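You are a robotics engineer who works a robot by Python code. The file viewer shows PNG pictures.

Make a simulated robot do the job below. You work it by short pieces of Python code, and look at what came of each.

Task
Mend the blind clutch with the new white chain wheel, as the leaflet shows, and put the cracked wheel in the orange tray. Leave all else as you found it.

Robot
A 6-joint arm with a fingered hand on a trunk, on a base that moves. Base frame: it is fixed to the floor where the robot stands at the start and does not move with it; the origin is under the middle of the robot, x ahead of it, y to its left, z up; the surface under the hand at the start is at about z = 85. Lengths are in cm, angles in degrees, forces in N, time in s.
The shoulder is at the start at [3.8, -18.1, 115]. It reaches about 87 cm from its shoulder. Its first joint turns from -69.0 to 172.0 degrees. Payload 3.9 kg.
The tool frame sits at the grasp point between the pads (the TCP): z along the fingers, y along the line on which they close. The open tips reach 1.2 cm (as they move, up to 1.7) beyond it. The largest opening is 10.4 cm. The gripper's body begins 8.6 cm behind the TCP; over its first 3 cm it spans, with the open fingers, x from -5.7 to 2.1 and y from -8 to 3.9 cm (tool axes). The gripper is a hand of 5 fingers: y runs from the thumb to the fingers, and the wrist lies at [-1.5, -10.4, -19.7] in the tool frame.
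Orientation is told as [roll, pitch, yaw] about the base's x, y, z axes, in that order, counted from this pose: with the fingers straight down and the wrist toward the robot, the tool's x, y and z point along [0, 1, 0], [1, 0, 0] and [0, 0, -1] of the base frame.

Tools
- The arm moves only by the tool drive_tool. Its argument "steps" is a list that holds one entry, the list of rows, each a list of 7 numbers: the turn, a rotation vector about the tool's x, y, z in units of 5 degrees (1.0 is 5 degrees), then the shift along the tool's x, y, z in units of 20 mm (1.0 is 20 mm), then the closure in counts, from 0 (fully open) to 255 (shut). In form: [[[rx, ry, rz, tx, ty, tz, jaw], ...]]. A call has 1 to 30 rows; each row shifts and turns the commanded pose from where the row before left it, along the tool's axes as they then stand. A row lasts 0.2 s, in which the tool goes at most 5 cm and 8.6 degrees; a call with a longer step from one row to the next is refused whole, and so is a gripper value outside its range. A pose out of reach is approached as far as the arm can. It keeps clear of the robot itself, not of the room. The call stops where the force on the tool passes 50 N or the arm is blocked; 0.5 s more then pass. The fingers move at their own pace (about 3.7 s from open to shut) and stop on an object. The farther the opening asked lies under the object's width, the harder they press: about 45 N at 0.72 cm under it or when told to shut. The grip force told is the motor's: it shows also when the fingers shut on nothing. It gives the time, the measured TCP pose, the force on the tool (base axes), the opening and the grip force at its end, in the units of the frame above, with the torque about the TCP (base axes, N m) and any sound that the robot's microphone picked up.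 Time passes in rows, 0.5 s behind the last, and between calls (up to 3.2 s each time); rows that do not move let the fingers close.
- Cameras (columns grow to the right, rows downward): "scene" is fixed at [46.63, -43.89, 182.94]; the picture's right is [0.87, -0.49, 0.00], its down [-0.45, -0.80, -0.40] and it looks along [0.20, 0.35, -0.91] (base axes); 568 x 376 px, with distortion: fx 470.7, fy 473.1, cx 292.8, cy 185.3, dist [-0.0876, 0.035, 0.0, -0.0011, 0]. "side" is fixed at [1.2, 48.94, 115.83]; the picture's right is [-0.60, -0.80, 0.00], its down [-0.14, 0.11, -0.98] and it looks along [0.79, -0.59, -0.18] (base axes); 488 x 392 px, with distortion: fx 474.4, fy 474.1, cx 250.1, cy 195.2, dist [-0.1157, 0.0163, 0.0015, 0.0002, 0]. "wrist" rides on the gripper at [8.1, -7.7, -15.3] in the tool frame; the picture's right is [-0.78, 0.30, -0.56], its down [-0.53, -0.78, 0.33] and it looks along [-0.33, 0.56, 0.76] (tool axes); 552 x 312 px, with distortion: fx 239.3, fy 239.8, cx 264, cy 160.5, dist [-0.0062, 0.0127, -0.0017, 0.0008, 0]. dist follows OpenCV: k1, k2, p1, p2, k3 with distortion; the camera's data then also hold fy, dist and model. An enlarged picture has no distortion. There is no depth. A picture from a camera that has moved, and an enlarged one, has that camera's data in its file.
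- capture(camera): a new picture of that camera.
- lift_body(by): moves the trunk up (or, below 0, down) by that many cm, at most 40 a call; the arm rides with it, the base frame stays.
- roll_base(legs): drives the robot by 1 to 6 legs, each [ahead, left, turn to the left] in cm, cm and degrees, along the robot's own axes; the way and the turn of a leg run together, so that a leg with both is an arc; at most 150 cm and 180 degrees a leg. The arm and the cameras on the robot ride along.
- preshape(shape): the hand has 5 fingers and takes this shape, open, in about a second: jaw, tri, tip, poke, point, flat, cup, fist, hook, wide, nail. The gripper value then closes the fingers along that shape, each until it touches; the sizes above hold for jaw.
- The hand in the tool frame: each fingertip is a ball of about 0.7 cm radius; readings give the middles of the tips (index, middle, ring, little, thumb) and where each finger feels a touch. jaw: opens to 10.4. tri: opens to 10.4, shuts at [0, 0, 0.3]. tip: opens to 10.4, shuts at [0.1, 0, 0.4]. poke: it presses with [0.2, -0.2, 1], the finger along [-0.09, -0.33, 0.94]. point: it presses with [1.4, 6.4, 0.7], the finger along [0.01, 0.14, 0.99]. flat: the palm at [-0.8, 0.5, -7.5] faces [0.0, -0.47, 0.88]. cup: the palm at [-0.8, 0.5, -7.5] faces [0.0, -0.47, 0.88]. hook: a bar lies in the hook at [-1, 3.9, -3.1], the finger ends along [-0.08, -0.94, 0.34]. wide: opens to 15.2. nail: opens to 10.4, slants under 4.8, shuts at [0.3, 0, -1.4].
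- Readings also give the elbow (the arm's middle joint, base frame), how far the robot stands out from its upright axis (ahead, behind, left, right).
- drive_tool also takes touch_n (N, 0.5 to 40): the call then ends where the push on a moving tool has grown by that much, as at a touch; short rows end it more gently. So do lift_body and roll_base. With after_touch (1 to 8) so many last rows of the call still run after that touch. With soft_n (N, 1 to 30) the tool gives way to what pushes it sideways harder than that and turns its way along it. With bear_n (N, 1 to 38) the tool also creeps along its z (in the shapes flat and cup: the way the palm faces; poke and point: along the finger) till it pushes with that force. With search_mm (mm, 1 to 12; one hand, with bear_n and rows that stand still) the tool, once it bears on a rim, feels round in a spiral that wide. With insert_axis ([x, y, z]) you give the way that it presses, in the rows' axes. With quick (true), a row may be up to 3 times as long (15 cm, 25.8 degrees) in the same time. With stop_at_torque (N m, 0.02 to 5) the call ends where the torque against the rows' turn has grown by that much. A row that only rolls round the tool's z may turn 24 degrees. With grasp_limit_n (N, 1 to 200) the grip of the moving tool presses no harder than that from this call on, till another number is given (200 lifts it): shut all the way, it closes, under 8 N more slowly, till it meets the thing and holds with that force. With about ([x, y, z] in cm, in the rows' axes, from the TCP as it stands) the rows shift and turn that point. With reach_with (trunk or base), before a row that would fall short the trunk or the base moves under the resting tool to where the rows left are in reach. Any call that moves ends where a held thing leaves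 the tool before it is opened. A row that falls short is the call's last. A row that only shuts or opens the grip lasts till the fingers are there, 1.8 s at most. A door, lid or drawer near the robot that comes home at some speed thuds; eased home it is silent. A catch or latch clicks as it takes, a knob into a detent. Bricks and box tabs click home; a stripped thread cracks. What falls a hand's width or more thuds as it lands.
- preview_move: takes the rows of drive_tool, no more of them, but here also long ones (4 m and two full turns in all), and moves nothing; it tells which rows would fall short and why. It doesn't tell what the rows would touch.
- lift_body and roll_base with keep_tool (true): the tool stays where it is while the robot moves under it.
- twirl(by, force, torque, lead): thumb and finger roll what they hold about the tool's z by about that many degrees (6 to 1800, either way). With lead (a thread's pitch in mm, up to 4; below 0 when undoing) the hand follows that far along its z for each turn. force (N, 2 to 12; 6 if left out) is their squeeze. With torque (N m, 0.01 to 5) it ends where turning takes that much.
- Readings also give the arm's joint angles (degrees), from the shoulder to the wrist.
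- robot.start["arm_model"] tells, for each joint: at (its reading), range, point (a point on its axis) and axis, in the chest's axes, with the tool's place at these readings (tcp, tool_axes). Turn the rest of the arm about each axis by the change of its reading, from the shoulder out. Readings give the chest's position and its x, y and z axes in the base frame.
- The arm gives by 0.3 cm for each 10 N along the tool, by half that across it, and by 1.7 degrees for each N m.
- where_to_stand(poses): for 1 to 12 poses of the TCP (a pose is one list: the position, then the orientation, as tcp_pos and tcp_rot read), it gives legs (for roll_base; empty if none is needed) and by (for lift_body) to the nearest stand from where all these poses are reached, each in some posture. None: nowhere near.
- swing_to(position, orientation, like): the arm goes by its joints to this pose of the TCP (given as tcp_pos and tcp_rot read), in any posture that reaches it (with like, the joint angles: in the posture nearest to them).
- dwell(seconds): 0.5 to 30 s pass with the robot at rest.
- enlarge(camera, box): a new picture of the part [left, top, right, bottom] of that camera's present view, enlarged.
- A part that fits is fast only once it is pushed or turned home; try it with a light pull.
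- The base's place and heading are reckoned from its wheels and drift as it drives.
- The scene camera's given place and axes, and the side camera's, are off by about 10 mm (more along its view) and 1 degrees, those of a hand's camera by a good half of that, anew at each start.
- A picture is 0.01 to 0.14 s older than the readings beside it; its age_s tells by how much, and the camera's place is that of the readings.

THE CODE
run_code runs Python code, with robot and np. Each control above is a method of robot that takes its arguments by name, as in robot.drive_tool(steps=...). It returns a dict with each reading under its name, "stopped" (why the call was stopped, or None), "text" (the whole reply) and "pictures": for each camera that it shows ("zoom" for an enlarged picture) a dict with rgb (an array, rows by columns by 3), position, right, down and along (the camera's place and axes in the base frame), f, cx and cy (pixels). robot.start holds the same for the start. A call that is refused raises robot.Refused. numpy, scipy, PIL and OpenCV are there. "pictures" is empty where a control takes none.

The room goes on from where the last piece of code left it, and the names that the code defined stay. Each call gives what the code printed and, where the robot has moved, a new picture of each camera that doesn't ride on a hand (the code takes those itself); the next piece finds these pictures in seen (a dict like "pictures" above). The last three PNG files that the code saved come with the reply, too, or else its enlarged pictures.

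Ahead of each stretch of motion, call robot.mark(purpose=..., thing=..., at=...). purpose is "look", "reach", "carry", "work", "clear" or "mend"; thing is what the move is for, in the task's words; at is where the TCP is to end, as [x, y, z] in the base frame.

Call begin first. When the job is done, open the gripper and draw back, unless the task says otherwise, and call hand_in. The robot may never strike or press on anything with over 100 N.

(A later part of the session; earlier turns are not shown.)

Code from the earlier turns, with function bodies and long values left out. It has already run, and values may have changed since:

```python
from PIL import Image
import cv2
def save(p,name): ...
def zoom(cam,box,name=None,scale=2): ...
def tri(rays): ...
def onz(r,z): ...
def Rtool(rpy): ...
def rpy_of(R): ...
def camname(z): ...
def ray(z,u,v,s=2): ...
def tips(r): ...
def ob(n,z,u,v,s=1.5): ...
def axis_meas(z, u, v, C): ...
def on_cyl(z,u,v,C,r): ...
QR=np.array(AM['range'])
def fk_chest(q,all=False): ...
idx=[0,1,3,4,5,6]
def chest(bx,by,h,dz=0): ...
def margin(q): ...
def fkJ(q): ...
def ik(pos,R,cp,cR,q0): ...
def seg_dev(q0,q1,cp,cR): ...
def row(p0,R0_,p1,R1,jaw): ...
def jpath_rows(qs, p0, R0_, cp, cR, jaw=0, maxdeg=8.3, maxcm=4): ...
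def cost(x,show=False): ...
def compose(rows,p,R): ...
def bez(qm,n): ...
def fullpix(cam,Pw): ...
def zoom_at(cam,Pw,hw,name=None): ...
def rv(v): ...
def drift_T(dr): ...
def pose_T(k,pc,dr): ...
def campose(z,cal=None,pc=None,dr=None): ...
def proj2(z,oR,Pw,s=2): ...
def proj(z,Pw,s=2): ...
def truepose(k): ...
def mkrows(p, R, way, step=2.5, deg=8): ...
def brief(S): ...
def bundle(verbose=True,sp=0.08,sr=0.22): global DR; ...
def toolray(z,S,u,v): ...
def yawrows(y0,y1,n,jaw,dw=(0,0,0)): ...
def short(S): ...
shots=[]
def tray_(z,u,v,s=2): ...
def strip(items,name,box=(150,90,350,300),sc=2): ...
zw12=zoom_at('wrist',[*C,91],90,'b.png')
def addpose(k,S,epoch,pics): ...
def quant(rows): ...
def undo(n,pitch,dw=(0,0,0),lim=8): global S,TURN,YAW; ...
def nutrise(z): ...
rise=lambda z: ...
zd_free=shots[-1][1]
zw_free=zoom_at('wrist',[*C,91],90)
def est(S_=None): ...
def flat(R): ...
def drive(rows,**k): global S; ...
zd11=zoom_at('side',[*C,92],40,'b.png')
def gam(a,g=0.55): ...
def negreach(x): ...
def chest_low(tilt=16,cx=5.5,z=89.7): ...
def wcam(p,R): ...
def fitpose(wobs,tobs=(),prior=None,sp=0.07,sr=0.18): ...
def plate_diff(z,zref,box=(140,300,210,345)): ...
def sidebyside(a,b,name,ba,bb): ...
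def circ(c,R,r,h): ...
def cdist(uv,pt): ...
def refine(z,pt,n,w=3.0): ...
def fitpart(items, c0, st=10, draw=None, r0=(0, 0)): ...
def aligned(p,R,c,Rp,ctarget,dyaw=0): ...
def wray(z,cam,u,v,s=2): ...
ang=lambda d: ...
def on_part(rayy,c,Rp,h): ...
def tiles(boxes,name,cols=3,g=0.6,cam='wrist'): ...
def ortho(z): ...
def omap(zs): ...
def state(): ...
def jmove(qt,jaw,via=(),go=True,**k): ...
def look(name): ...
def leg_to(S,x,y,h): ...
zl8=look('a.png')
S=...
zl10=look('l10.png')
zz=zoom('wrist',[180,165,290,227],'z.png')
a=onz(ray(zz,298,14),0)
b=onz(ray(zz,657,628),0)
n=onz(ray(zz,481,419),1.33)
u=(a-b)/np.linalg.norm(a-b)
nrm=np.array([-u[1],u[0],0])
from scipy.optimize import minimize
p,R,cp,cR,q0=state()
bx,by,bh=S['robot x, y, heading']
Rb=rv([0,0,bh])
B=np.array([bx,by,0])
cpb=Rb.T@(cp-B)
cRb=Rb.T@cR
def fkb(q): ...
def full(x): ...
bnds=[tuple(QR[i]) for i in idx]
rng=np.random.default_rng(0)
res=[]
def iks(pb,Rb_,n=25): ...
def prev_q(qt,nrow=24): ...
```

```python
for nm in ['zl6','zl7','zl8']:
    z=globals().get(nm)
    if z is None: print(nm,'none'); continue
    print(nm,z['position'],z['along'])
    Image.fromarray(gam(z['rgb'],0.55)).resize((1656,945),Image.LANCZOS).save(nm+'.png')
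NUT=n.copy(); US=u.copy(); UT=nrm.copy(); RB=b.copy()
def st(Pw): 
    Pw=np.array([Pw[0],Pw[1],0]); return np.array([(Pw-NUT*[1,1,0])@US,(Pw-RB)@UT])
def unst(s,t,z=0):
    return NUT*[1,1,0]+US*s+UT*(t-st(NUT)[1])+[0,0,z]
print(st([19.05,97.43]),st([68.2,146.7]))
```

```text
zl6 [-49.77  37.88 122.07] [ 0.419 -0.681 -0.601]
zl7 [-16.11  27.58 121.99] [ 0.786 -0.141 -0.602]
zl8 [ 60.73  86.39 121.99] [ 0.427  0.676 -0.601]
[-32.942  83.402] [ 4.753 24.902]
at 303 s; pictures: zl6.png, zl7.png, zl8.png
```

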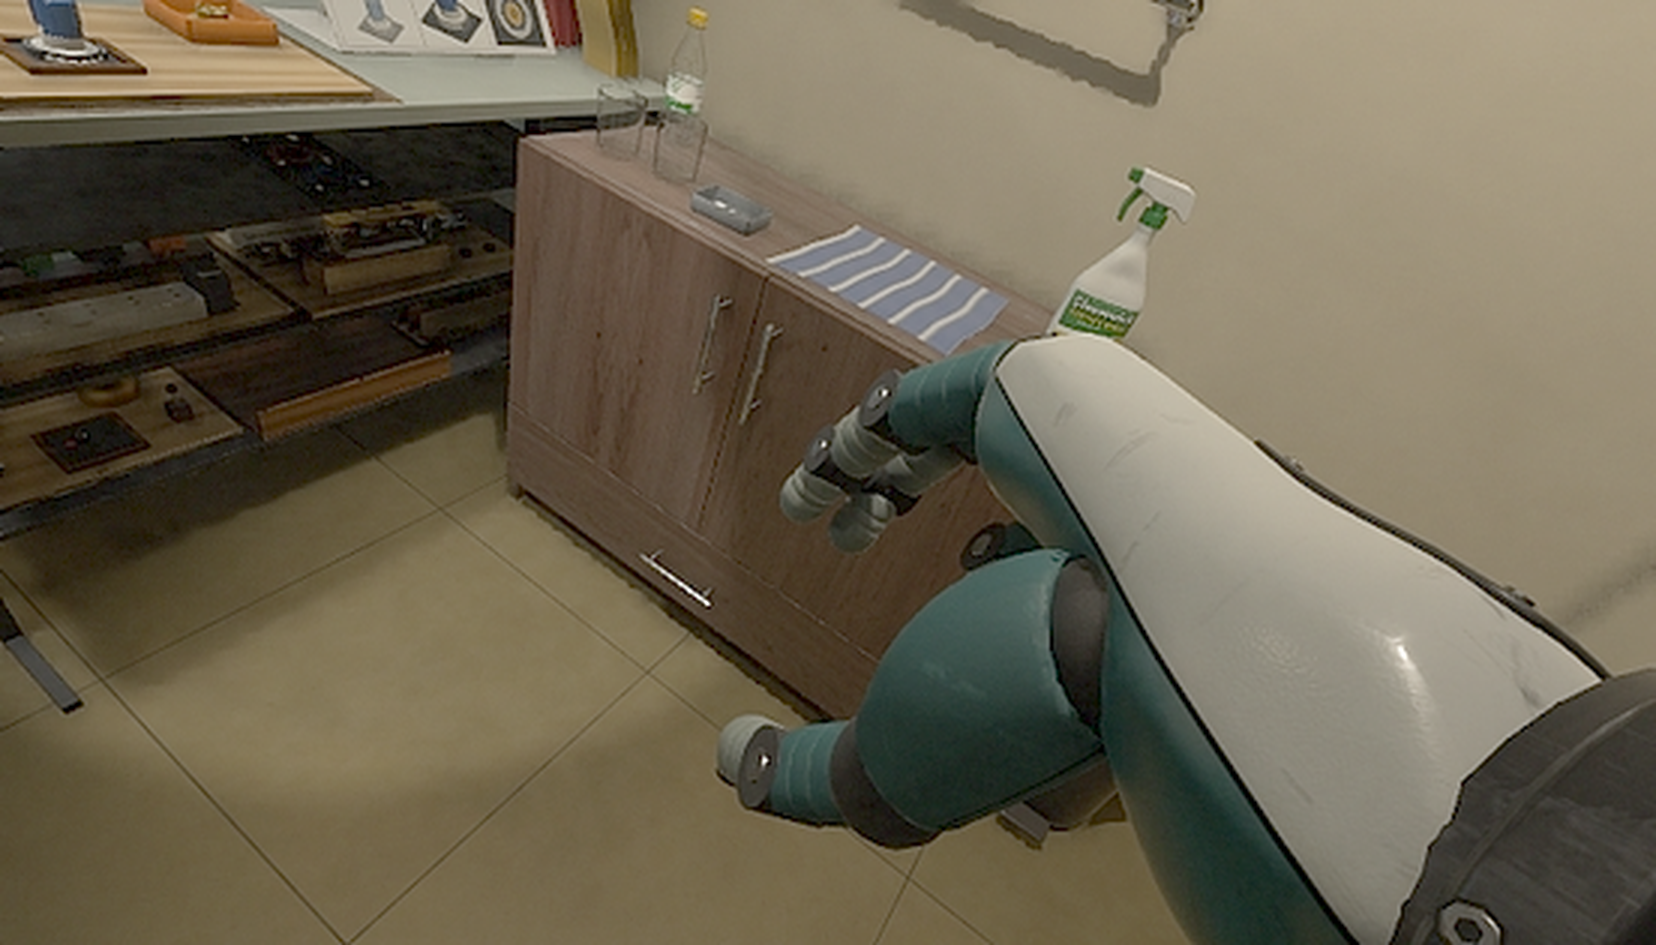

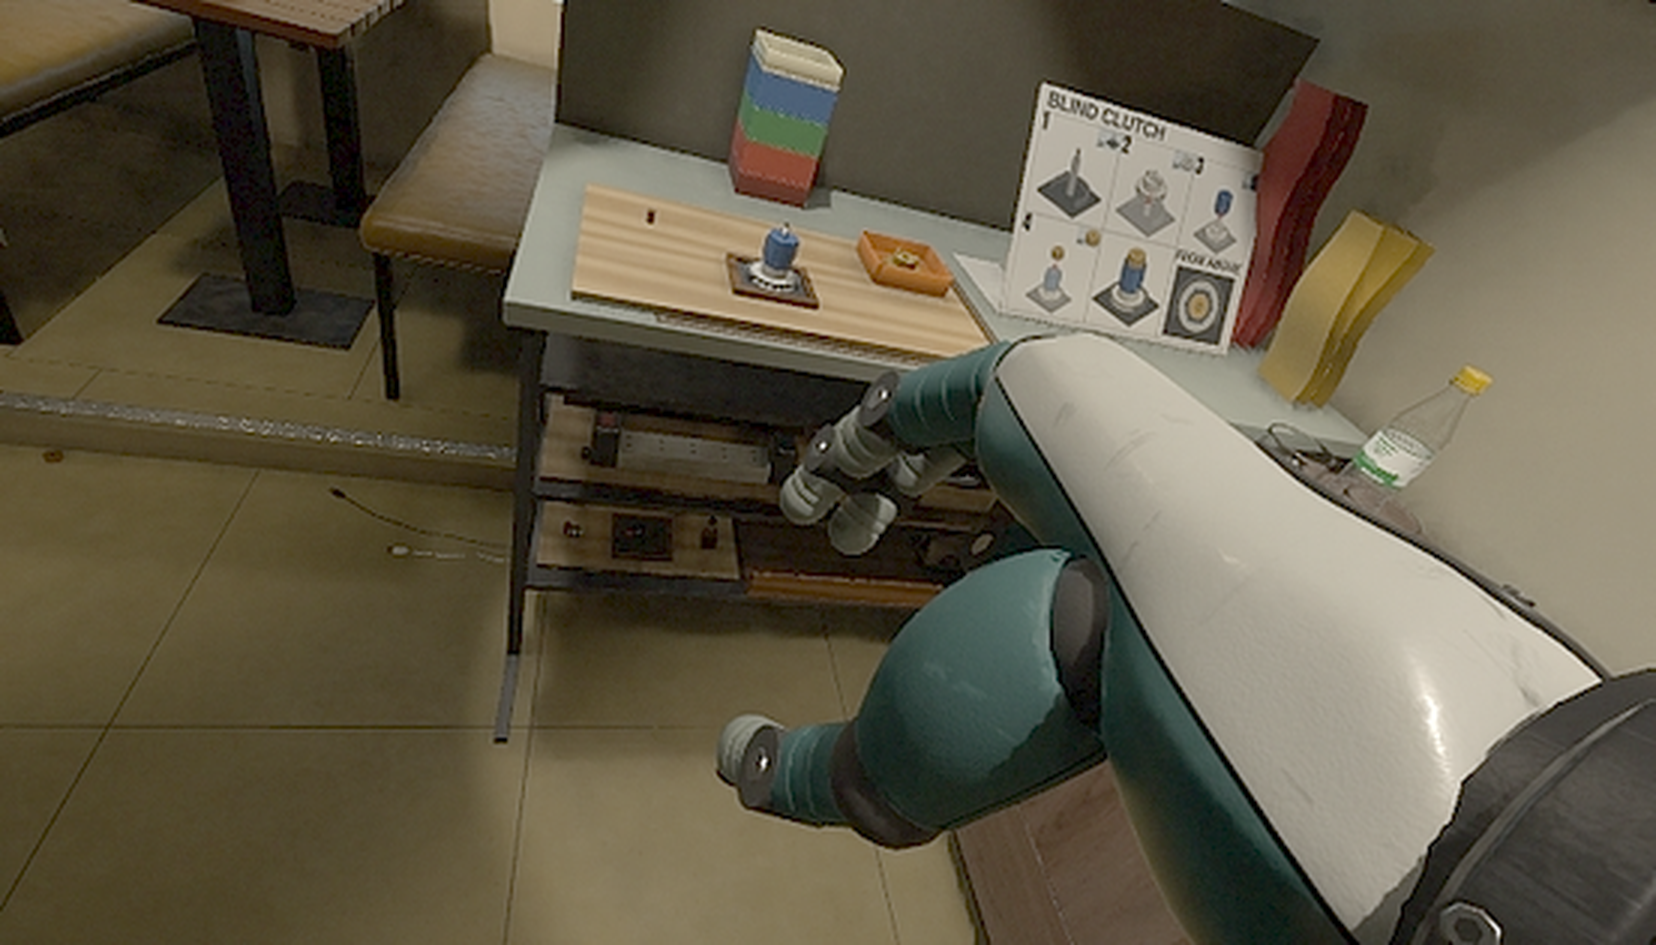

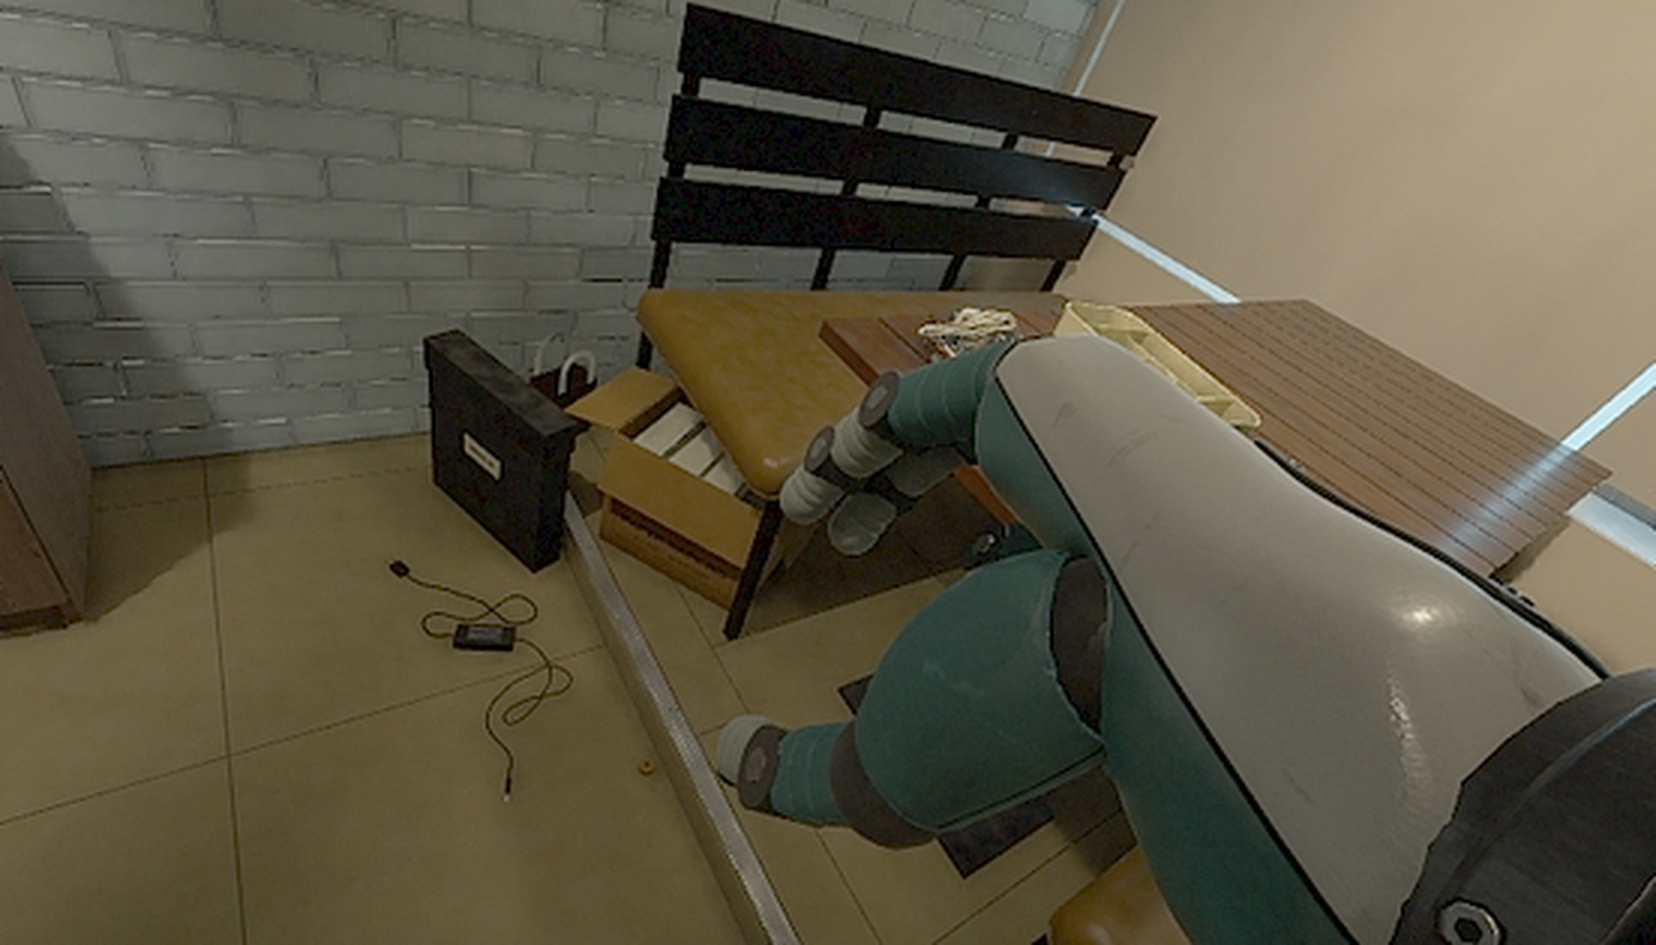

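```python
for h in (80,85): print('table corner',st(onz(ray(zl8,824,320,3),h)))
print('bench leg',st(onz(ray(zl8,732,637,3),10)),'near bench',st(onz(ray(zl8,1052,915,3),55)))
print('plugs',st([99,99]),st([87,82]))
for phi in (-62,-52,-42):
  for psi in (-180,-160,-140,-120,-100,-80):
    Rh=Rtool([0,0,psi]); w=35*np.array([np.cos(np.radians(phi)),np.sin(np.radians(phi)),0]); pb=w-Rh@[-1.5,-10.4,0]+[0,0,0.8]
    print(phi,psi,pb.round(1),np.hypot(*pb[:2]).round(1),[q.round(0).astype(int).tolist() for q in iks(pb,Rh,30)])
```

```text
table corner [ 14.701 -16.175]
table corner [ 6.727 -8.949]
bench leg [ 14.065 -19.429] near bench [-52.817  -8.161]
plugs [-48.404   4.946] [-62.464  20.286]
-62 -180 [  6.  -32.4   0.8] 33.0 []
-62 -160 [  7.2 -35.9   0.8] 36.6 []
-62 -140 [  9.4 -38.7   0.8] 39.9 []
-62 -120 [ 12.5 -40.7   0.8] 42.5 []
-62 -100 [ 16.1 -41.4   0.8] 44.4 []
-62 -80 [ 19.7 -40.9   0.8] 45.4 []
-52 -180 [ 11.1 -29.1   0.8] 31.1 []
-52 -160 [ 12.3 -32.5   0.8] 34.8 []
-52 -140 [ 14.5 -35.4   0.8] 38.3 []
-52 -120 [ 17.6 -37.3   0.8] 41.3 []
-52 -100 [ 21.2 -38.1   0.8] 43.6 []
-52 -80 [ 24.8 -37.6   0.8] 45.0 [[32, 11, 0, 22, 120, 29, -44]]
-42 -180 [ 15.6 -24.9   0.8] 29.4 []
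-42 -160 [ 16.8 -28.4   0.8] 33.0 []
-42 -140 [ 19.  -31.3   0.8] 36.6 []
-42 -120 [ 22.1 -33.2   0.8] 39.9 []
-42 -100 [ 25.7 -33.9   0.8] 42.5 []
-42 -80 [ 29.3 -33.4   0.8] 44.4 []
at 303 s; pictures: none, as the robot has not moved
```

```python
print([t for t,_ in shots]); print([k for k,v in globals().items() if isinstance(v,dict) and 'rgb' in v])
ims=[gam(z['rgb'],0.6) for t,z in shots[-4:]]
Image.fromarray(np.vstack([np.hstack(ims[:2]),np.hstack(ims[2:])])).resize((1464,1176),Image.LANCZOS).save('a.png')
def lowest(xy,Rh,n=8):
    best=None
    for k in range(n):
        x0=np.array([32,10,22,rng.uniform(20,160),rng.uniform(-50,50),rng.uniform(-170,170)])
        def con(x):
            pp,RR,_=fkb(full(x)); return np.concatenate([pp[:2]-xy[:2],20*cv2.Rodrigues(Rh@RR.T)[0].ravel()])
        s=minimize(lambda x:fkb(full(x))[0][2]*10,x0,bounds=bnds,constraints={'type':'eq','fun':con},method='SLSQP',options=dict(maxiter=60))
        if np.abs(con(s.x)).max()<0.02 and (best is None or s.fun/10<best[0]): best=(s.fun/10,s.x)
    return best
import time; t0=time.time()
for psi in range(-160,181,20):
    phi=-52; Rh=Rtool([0,0,psi]); w=34*np.array([np.cos(np.radians(phi)),np.sin(np.radians(phi)),0]); pb=w-Rh@[-1.5,-10.4,0]
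    b_=lowest(pb,Rh,4); print(psi,pb.round(1),None if b_ is None else (round(b_[0],2),b_[1].round(0)))
print(time.time()-t0)
```

```text
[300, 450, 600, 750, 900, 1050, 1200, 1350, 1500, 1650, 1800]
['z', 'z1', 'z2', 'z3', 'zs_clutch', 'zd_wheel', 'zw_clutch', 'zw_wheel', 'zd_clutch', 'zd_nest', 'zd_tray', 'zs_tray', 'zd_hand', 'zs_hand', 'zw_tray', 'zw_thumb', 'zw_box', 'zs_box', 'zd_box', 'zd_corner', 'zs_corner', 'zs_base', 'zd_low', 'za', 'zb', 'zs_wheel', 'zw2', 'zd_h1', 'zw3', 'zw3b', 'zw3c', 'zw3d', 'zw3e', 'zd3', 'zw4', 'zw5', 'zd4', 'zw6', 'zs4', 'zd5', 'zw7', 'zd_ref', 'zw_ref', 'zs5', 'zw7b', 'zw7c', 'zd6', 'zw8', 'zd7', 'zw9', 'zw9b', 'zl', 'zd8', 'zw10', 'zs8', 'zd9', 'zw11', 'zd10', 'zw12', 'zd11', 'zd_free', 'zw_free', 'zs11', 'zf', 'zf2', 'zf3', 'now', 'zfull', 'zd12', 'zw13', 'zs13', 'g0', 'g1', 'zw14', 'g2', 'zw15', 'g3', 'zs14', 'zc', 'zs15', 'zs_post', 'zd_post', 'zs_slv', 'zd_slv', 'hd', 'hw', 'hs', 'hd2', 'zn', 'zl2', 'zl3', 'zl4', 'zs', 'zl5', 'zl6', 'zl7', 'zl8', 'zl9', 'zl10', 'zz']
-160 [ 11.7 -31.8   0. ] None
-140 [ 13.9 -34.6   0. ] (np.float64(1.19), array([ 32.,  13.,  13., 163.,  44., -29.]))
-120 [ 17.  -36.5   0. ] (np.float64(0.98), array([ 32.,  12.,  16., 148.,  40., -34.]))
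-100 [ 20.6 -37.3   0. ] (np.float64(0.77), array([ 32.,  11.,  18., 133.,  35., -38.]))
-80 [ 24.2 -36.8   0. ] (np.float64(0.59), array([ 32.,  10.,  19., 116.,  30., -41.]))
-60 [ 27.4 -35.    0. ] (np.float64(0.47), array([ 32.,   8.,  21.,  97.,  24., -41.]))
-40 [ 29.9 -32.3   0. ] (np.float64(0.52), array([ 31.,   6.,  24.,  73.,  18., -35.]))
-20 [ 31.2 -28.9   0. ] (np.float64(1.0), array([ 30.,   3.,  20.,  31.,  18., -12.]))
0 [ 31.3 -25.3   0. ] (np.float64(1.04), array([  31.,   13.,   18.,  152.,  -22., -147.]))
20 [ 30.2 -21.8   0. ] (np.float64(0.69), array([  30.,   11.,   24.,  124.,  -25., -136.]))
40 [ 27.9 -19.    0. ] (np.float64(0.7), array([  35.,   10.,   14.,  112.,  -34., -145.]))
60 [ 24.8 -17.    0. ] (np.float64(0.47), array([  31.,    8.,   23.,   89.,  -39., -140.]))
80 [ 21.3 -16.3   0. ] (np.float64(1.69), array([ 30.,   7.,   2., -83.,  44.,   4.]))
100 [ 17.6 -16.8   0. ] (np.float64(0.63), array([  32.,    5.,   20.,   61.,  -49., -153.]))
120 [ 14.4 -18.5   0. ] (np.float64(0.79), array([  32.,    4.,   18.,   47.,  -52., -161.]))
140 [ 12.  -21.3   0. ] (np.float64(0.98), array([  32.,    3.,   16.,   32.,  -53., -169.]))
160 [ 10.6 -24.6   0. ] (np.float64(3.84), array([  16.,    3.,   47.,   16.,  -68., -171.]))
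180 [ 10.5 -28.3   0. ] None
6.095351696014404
at 303 s; pictures: a.png
```

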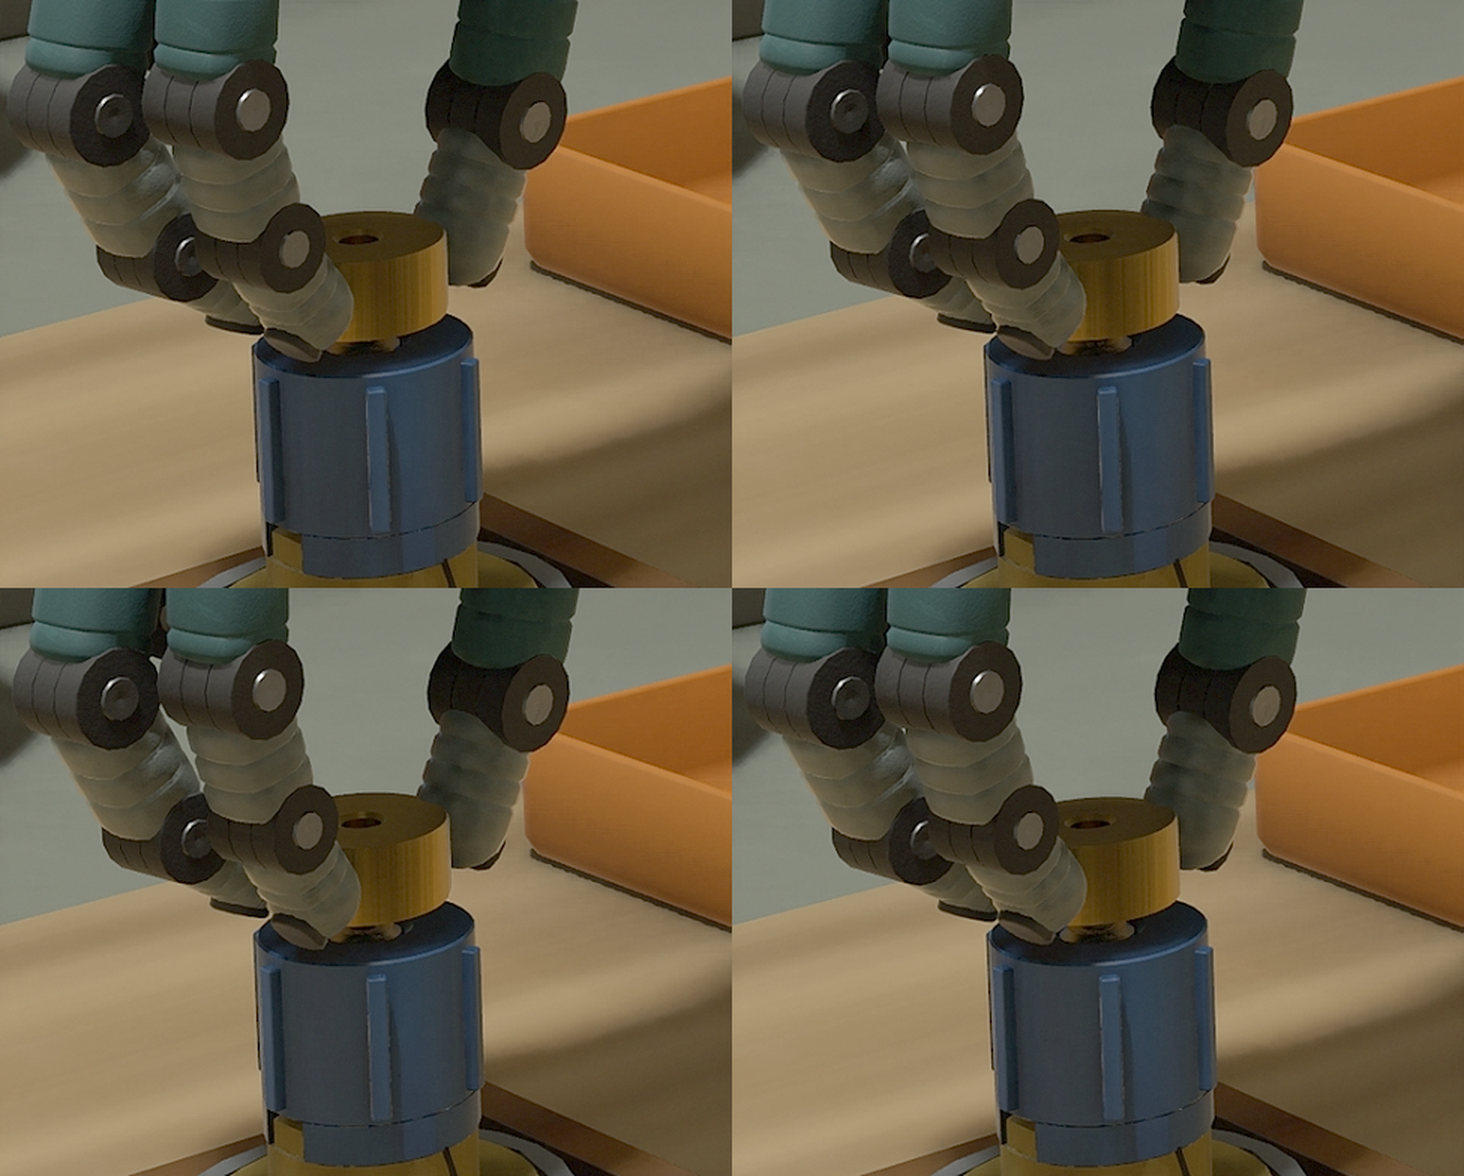

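```python
def fit(im,w,h): return np.array(Image.fromarray(im).resize((w,h),Image.LANCZOS))
Image.fromarray(np.vstack([np.hstack([fit(gam(z['rgb'],0.6),732,588) for z in (zd11,zd_free)]),np.hstack([fit(gam(z['rgb'],0.6),732,418) for z in (zw12,zw_free)])])).save('a.png')
for psi in (-110,-80,-60):
  for r_ in (34,33,32,31):
    phi=-52; Rh=Rtool([0,0,psi]); w=r_*np.array([np.cos(np.radians(phi)),np.sin(np.radians(phi)),0]); pb=w-Rh@[-1.5,-10.4,0]+[0,0,1.1]
    for q in iks(pb,Rh,20): print(psi,r_,q.round(0),prev_q(q).split('\n')[0][:170])
```

```text
-110 34 [ 28.  12.   0.  26. 145.  41. -40.] would fall short: row 17, 18, 19, 20, 21, 22, 23, 24 (row 17: the arm would meet the robot's body; short by 2.2 cm and 3.0 degrees; another posture of the arm reaches the
-110 33 [ 26.  12.   0.  29. 145.  43. -40.] would fall short: row 17, 18, 19, 20, 21, 22, 23, 24 (row 17: the arm would meet the robot's body; short by 6.4 cm and 9.0 degrees; another posture of the arm reaches the
-110 32 [ 24.  11.   0.  31. 145.  44. -40.] would fall short: row 15, 16, 17, 18, 19, 20, 21, 22, 23, 24 (row 15: the arm would meet the robot's body; short by 5.2 cm and 8.0 degrees; no clear posture reaches the l
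-110 31 [ 22.  10.   0.  33. 144.  45. -40.] would fall short: row 13, 14, 15, 16, 17, 18, 19, 20, 21, 22, 23, 24 (row 13: the arm would meet the robot's body; short by 1.9 cm and 4.0 degrees; no clear posture reach
-80 34 [ 26.  11.   0.  32. 127.  32. -52.] would fall short: row 17, 18, 19, 20, 21, 22, 23, 24 (row 17: the arm would meet the robot's body; short by 3.0 cm and 4.0 degrees; another posture of the arm reaches the
-80 33 [ 24.  11.   0.  35. 127.  33. -52.] would fall short: row 14, 15, 16, 17, 18, 19, 20, 21, 22, 23, 24 (row 14: the arm would meet the robot's body; short by 1.4 cm and 2.0 degrees; no clear posture reaches t
-80 33 [ 40.   8.   0.   4. 100.  29. -24.] would fall short: row 24 (row 24: the arm would meet the robot's body; short by 1.1 cm and 1.0 degrees; no clear posture reaches the last pose from here; with reach_with 
-80 32 [ 22.  10.   0.  37. 127.  34. -52.] would fall short: row 13, 14, 15, 16, 17, 18, 19, 20, 21, 22, 23, 24 (row 13: the arm would meet the robot's body; short by 3.2 cm and 6.0 degrees; no clear posture reach
-80 31 [ 21.   9.   0.  38. 127.  35. -52.] would fall short: row 12, 13, 14, 15, 16, 17, 18, 19, 20, 21, 22, 23, 24 (row 12: the arm would meet the robot's body; short by 3.0 cm and 5.0 degrees; no clear posture r
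-60 34 [ 25.  10.   0.  35. 115.  25. -58.] would fall short: row 15, 16, 17, 18, 19, 20, 21, 22, 23, 24 (row 15: the arm would meet the robot's body; short by 5.3 cm and 8.0 degrees; another posture of the arm rea
-60 33 [ 23.  10.   0.  38. 115.  25. -58.] would fall short: row 13, 14, 15, 16, 17, 18, 19, 20, 21, 22, 23, 24 (row 13: the arm would meet the robot's body; short by 2.6 cm and 4.0 degrees; another posture of the
-60 32 [ 22.   9.   0.  39. 115.  26. -59.] would fall short: row 12, 13, 14, 15, 16, 17, 18, 19, 20, 21, 22, 23, 24 (row 12: the arm would meet the robot's body; short by 1.9 cm and 3.0 degrees; no clear posture r
-60 32 [ 40.   5.   0.   3.  74.  28. -16.] would fall short: row 24 (row 24: the arm would meet the robot's body; short by 2.7 cm and 3.0 degrees; no clear posture reaches the last pose from here; with reach_with 
-60 31 [ 20.   8.   0.  41. 115.  27. -58.] would fall short: row 11, 12, 13, 14, 15, 16, 17, 18, 19, 20, 21, 22, 23, 24 (row 11: the arm would meet the robot's body; short by 0.8 cm and 1.0 degrees; no clear postu
at 303 s; pictures: scene, side, a.png
```

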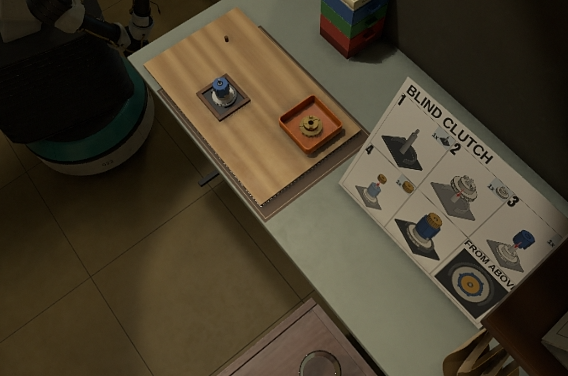

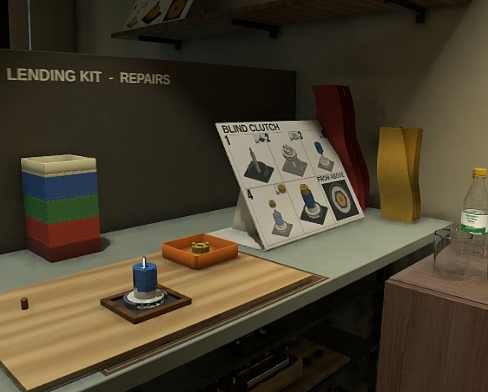

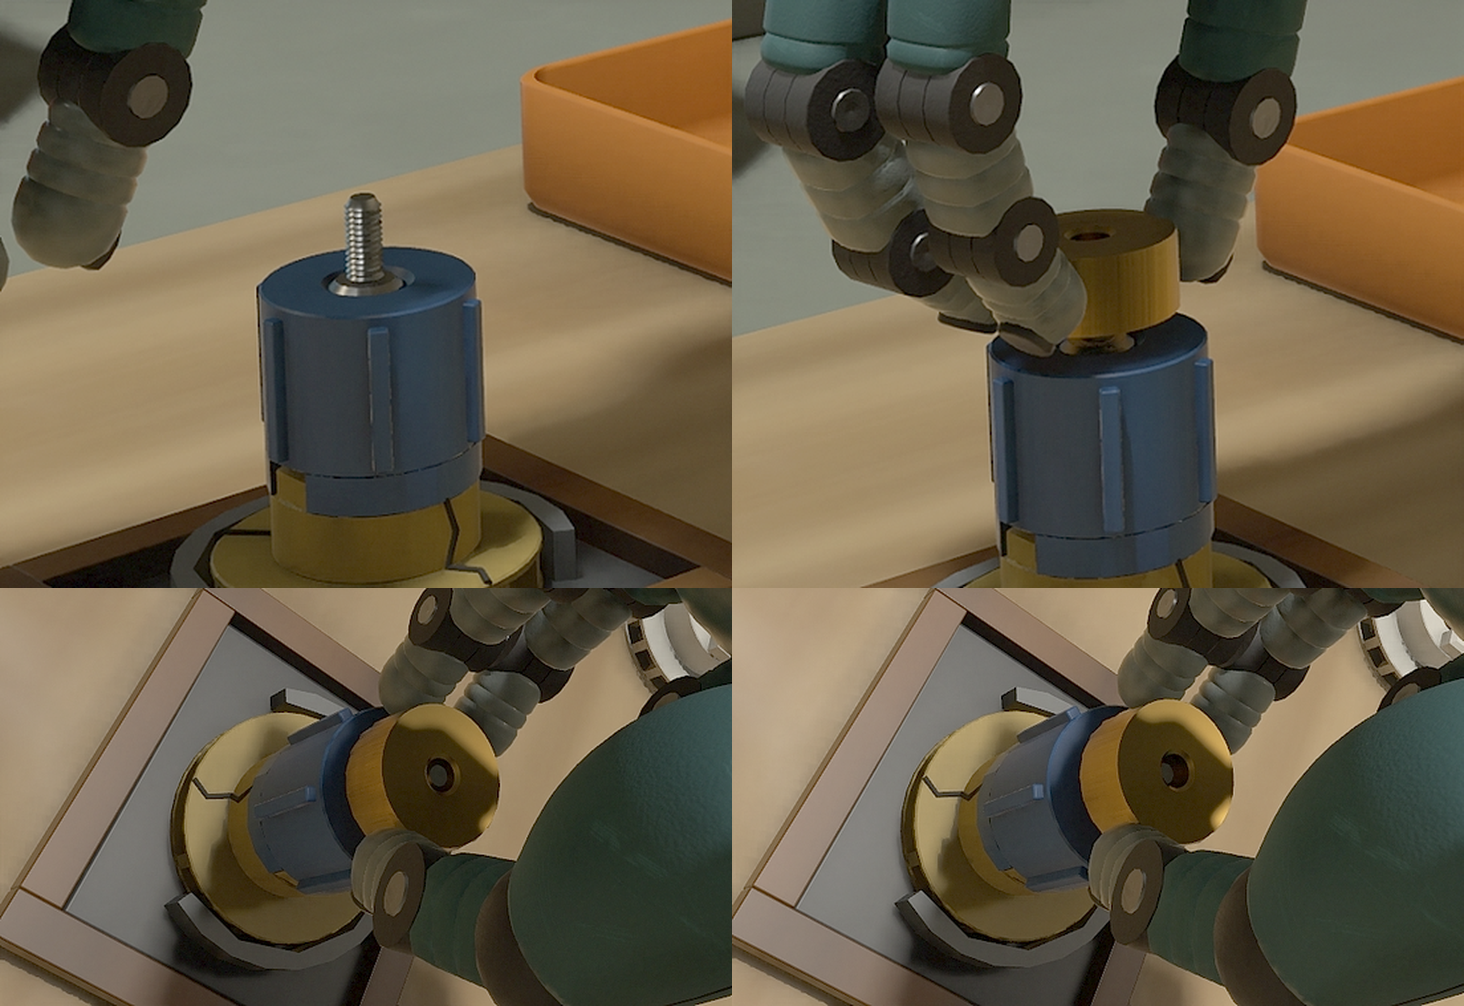

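```python
print('sideboard',onz(ray(zl8,75,622,3),0),onz(ray(zl8,0,635,3),0),onz(ray(zl8,92,467,3),0))
def prev_path(qs,extra=(),nrow=22,jaw=125):
    p,R,cp,cR,q0=state(); rows=[];pp,Rp=p,R; off=p-(cp+cR@fkJ(q0)[0]); pts=[q0,*[np.array(q,float) for q in qs]]
    L=np.array([np.abs(b-a).max() for a,b in zip(pts[:-1],pts[1:])]); ns=np.maximum(1,np.floor(L/L.sum()*nrow).astype(int))
    for a_,b_,n_ in zip(pts[:-1],pts[1:],ns):
        for s in np.linspace(0,1,n_+1)[1:]:
            a,Rt,_,_=fkJ(a_+(b_-a_)*s); U,_,Vt=np.linalg.svd(cR@Rt); a=cp+cR@a+off; Rt=U@Vt
            rows.append([float(x) for x in row(pp,Rp,a,Rt,jaw)]); pp,Rp=a,Rt
    for a,Rt in extra:
        rows.append([float(x) for x in row(pp,Rp,a,Rt,jaw)]); pp,Rp=a,Rt
    return len(rows),robot.preview_move(steps=[rows])['text']
for phi in (-60,-52,-44):
  for psi in (-95,-77,-60):
    Rh=Rtool([0,0,psi]); e=np.array([np.cos(np.radians(phi)),np.sin(np.radians(phi)),0])
    def pbf(r_,z): return r_*e-Rh@[-1.5,-10.4,0]+[0,0,z]
    qh=[q for q in iks(pbf(38,5),Rh,20) if q[3]>22 and q[5]>0]
    if not qh: print(phi,psi,'no hover'); continue
    qh=qh[0]; via=[45,15,0,75,100,-10,-35]
    rs=[35.5,35,34.5,34,33.5,33,32.5,32]
    ex=[(B+Rb@pbf(r_,1.3),Rb@Rh) for r_ in rs]
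    n_,tx=prev_path([via,qh],ex); print(phi,psi,qh.round(0),n_-8,tx.split('\n')[0][:120])
```

```text
sideboard [  4.387 189.513  -0.   ] [ -4.114 187.971   0.   ] [ -2.999 228.457   0.   ]
-60 -95 [ 13.  21.   0.  50. 154.  42. -59.] 21 would fall short: row 28, 29 (row 28: the arm would meet the robot's body; short by 0.4 cm and 0.0 degrees; no clear pos
-60 -77 [ 13.  20.   0.  52. 147.  33. -68.] 21 would fall short: row 28, 29 (row 28: the arm would meet the robot's body; short by 0.7 cm and 0.0 degrees; no clear pos
-60 -60 [ 13.  20.   0.  54. 141.  25. -77.] 21 would fall short: row 28, 29 (row 28: the arm would meet the robot's body; short by 0.8 cm and 0.0 degrees; no clear pos
-52 -95 [ 17.  18.   0.  52. 153.  47. -61.] 21 would fall short: row 28, 29 (row 28: the arm would meet the robot's body; short by 0.4 cm and 0.0 degrees; no clear pos
-52 -77 [ 17.  17.   0.  53. 146.  38. -71.] 21 would fall short: row 28, 29 (row 28: the arm would meet the robot's body; short by 0.6 cm and 0.0 degrees; no clear pos
-52 -60 [ 17.  17.   0.  54. 142.  29. -82.] 21 would fall short: row 28, 29 (row 28: the arm would meet the robot's body; short by 0.7 cm and 0.0 degrees; no clear pos
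-44 -95 [ 21.  14.   0.  52. 149.  51. -62.] 21 would fall short: row 28, 29 (row 28: the arm would meet the robot's body; short by 0.4 cm and 0.0 degrees; no clear pos
-44 -77 [ 21.  13.   0.  53. 144.  42. -73.] 21 would fall short: row 28, 29 (row 28: the arm would meet the robot's body; short by 0.5 cm and 0.0 degrees; no clear pos
-44 -60 [ 21.  13.   0.  54. 141.  32. -84.] 21 would fall short: row 26, 27, 28, 29 (row 26: the arm would meet the robot's body; short by 0.4 cm and 0.0 degrees; no c
at 303 s; pictures: scene, side
```

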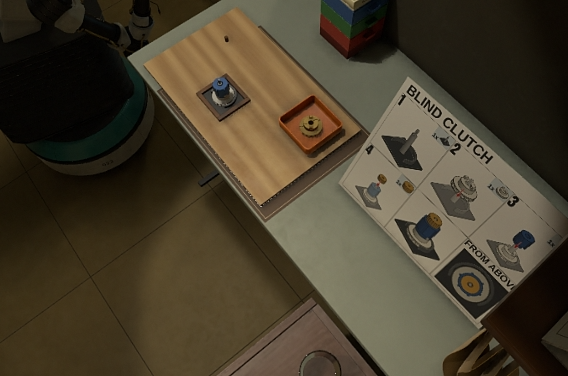

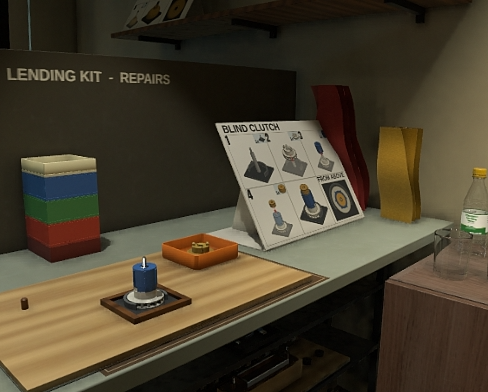

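```python
YF=17; Tg=unst(-0.5,7,1.3); wr=Tg+Rtool([0,0,YF])@[-1.5,-10.4,0]; hh=97
bs=wr[:2]-33.9*np.array([np.cos(np.radians(hh-54)),np.sin(np.radians(hh-54))]); print(Tg,bs,st(bs),np.linalg.norm(bs-[68.2,146.7]))
robot.mark(purpose='mend',thing='fallen brass nut',at=[float(x) for x in Tg])
S=robot.roll_base(legs=[leg_to(S,*bs,hh)]); print(S['text'])
zl11=look('l11.png')
```

```text
[ 86.81  145.372   1.3  ] [ 52.51  117.777] [-20.173  46.382] 32.904375486011816
clock: 307.3
tcp_pos: [48.08, 166.33, 68.58]
tcp_rot: [24.4, -19.4, 152.2]
ft_force: [0.8, -0.3, 0.0]
moment: [0.01, 0.02, 0.0]
width: 5.33
gripper_force: 0.1
shape: tri
fingertips: [[0.9, 3.37, 0.43], [-0.91, 3.36, 0.33], [-2.53, -0.82, -5.62], [-3.68, -0.83, -6.2], [0.01, -3.4, 0.4]]
joint angles: [56.0, -1.2, 0.0, 137.6, 68.4, -115.0, 7.4]
elbow: [65.55, 149.19, 55.57]
trunk travel left (down, up): [0.0, 45.7]
robot x, y, heading: [51.94, 117.07, 96.6]
stands out: [57.3, 30.5, 28.6, 28.8]
chest position: [50.68, 127.77, 85.99]
chest axes: [[-0.0987, 0.8513, -0.5153], [-0.9935, -0.1142, 0.0017], [-0.0574, 0.5121, 0.857]]
cut short: leg 1
at 307 s; pictures: scene, side, l11.png
```

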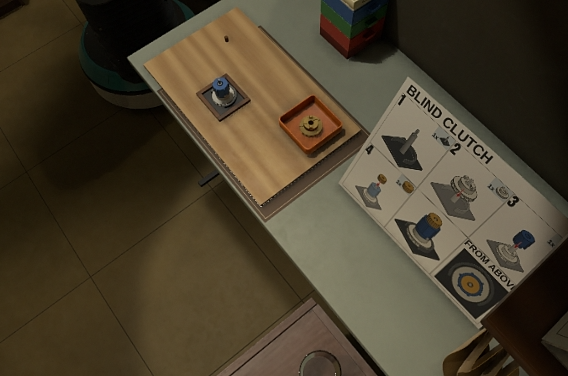

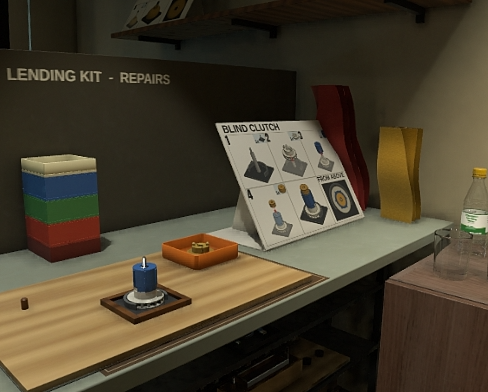

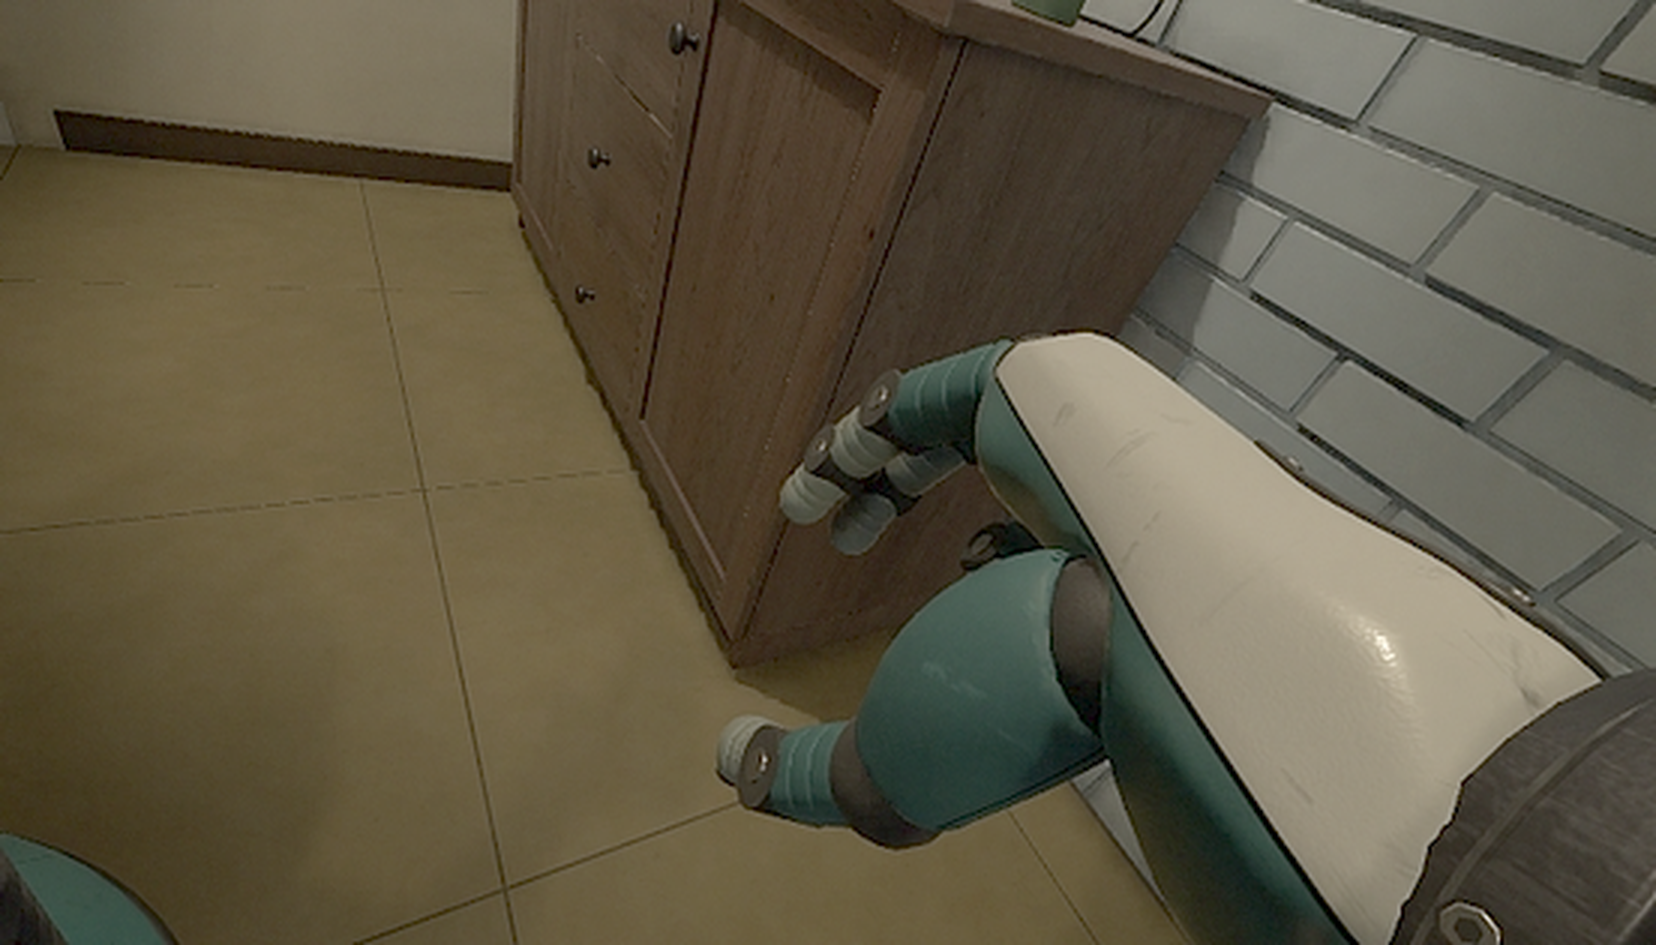

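```python
def setbase():
    global B,Rb,cpb,cRb
    p,R,cp,cR,q0=state(); bx,by,bh=S['robot x, y, heading']; Rb=rv([0,0,bh]); B=np.array([bx,by,0]); cpb=Rb.T@(cp-B); cRb=Rb.T@cR
setbase()
Hv=unst(-1.5,10,14)
sol=iks(Rb.T@(Hv-B),Rb.T@Rtool([0,0,YF]),40); print([q.round(0) for q in sol])
qh=[q for q in sol if q[3]>22 and q[5]>0][0]
q0=state()[4]
for via in ([],[[35,15,0,100,110,-20,-45]]):
    pts=[q0,*map(np.array,via),qh]
    for a_,b_ in zip(pts[:-1],pts[1:]):
        for s in np.linspace(0,1,7)[1:]:
            pp,RR,jp=fkb(a_+(b_-a_)*s); w=B+Rb@pp; print(pp.round(0),st(w).round(0),RR[:,2].round(2),'elbow',jp[2].round(0))
    jmove(qh,90,via=via,go=False)
```

```text
[array([ -4.,  19.,   0.,  91., 154.,  58., -75.]), array([ -3.,   4.,   0.,  75., -48., -47., 118.])]
[51.  2. 69.] [30. 45.] [-0.16  0.8  -0.57] elbow [ 25. -19.  53.]
[55.  1. 68.] [34. 43.] [ 0.02  0.98 -0.19] elbow [ 20. -21.  52.]
[61. -5. 60.] [39. 36.] [0.43 0.9  0.  ] elbow [ 14. -23.  51.]
[ 61. -16.  44.] [38. 25.] [ 0.77  0.6  -0.23] elbow [  9. -25.  52.]
[ 48. -27.  25.] [24. 15.] [ 0.65  0.22 -0.72] elbow [  3. -27.  54.]
[ 23. -35.  14.] [-2. 10.] [ 0.  0. -1.] elbow [ -2. -29.  57.]
31 would fall short: row 7, 8, 18, 19, 20, 21, 22, 23, 24, 25, 26, 27, 28, 29, 30 (row 7: the arm would meet the robot's body; short by 1.9 cm and 8.0 degrees; another posture of the arm reaches the last pose; with reach_with the robot looks for a place from which the rows are in reach)
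fingertips at the last pose, as now bent (base frame): [[86.2, 148.8, 13.9], [86.8, 147.1, 13.7], [83.4, 143.8, 19.6], [83.8, 142.7, 20.1], [80.0, 145.8, 13.8]]
[51.  1. 69.] [30. 43.] [-0.15  0.65 -0.74] elbow [ 29. -19.  54.]
[54.  1. 69.] [33. 43.] [-0.1   0.8  -0.59] elbow [ 27. -20.  54.]
[58.  1. 68.] [37. 42.] [ 0.01  0.91 -0.41] elbow [ 25. -22.  53.]
[62. -2. 66.] [41. 39.] [ 0.19  0.95 -0.26] elbow [ 23. -24.  53.]
[66. -7. 62.] [45. 34.] [ 0.42  0.89 -0.18] elbow [ 21. -25.  52.]
[ 69. -14.  55.] [47. 27.] [ 0.64  0.74 -0.21] elbow [ 19. -27.  52.]
[ 68. -18.  48.] [45. 22.] [ 0.75  0.6  -0.28] elbow [ 16. -27.  52.]
[ 64. -23.  40.] [41. 18.] [ 0.8   0.43 -0.41] elbow [ 12. -27.  52.]
[ 58. -27.  31.] [34. 14.] [ 0.75  0.27 -0.6 ] elbow [  8. -28.  53.]
[ 48. -31.  24.] [24. 12.] [ 0.59  0.13 -0.79] elbow [  5. -28.  54.]
[ 36. -34.  17.] [12. 10.] [ 0.33  0.04 -0.94] elbow [  2. -28.  55.]
[ 23. -35.  14.] [-2. 10.] [ 0.  0. -1.] elbow [ -2. -29.  57.]
30 every row is in reach
fingertips at the last pose, as now bent (base frame): [[87.1, 145.9, 13.3], [87.7, 144.2, 13.3], [84.1, 141.4, 19.3], [84.4, 140.4, 19.9], [80.9, 143.1, 13.3]]
at 307 s; pictures: scene, side
```

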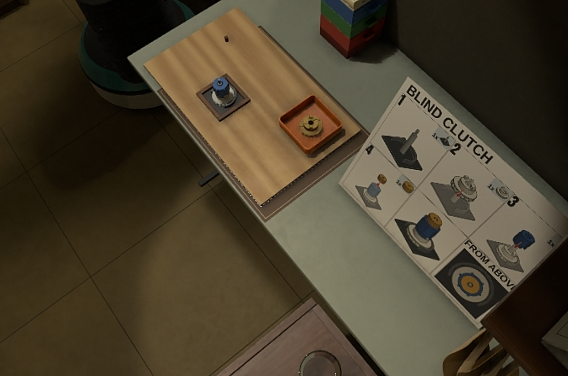

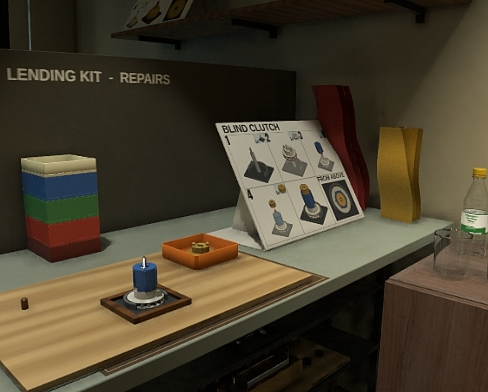

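```python
for uv in [(543,422),(575,412),(425,330)]: print(st(onz(ray(zl10,*uv,3),0)))
o,d=ray(zl10,565,215,3); f_=onz(ray(zl10,543,422,3),0); print('top',o+d*np.linalg.norm((f_-o)[:2])/np.linalg.norm(d[:2]))
for via in ([[25,17,0,110,110,-20,-45]],[[18,19,0,110,112,-15,-47]],[[38,14,0,122,88,-70,-18],[12,20,0,105,120,-5,-52]]):
    pts=[q0,*map(np.array,via),qh]; tr=[]
    for a_,b_ in zip(pts[:-1],pts[1:]):
        for s in np.linspace(0,1,5)[1:]:
            pp,RR,jp=fkb(a_+(b_-a_)*s); tr.append([*st(B+Rb@pp).round(0),pp[2].round(0)])
    print(np.array(tr).astype(int).tolist()); jmove(qh,90,via=via,go=False)
```

```text
[49.74  7.27]
[51.612  0.866]
[81.304 19.699]
top [ 76.617 194.3    37.897]
[[30, 43, 68], [34, 42, 67], [38, 37, 63], [41, 29, 54], [39, 22, 44], [31, 15, 32], [17, 11, 21], [-2, 10, 14]]
28 every row is in reach
fingertips at the last pose, as now bent (base frame): [[87.1, 145.9, 13.3], [87.7, 144.2, 13.3], [84.1, 141.4, 19.3], [84.4, 140.4, 19.9], [80.9, 143.0, 13.3]]
[[30, 43, 67], [33, 42, 65], [37, 36, 59], [38, 27, 48], [35, 20, 40], [28, 14, 29], [15, 11, 20], [-2, 10, 14]]
27 every row is in reach
fingertips at the last pose, as now bent (base frame): [[87.1, 145.9, 13.3], [87.7, 144.2, 13.3], [84.1, 141.4, 19.3], [84.4, 140.4, 19.9], [80.9, 143.0, 13.3]]
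[[29, 41, 67], [30, 41, 66], [32, 41, 64], [33, 39, 61], [35, 38, 59], [37, 34, 55], [37, 29, 48], [34, 22, 40], [30, 17, 32], [22, 13, 25], [12, 10, 18], [-2, 10, 14]]
26 every row is in reach
fingertips at the last pose, as now bent (base frame): [[87.1, 145.9, 13.3], [87.7, 144.2, 13.3], [84.1, 141.4, 19.3], [84.4, 140.4, 19.9], [80.9, 143.0, 13.3]]
at 307 s; pictures: scene, side
```

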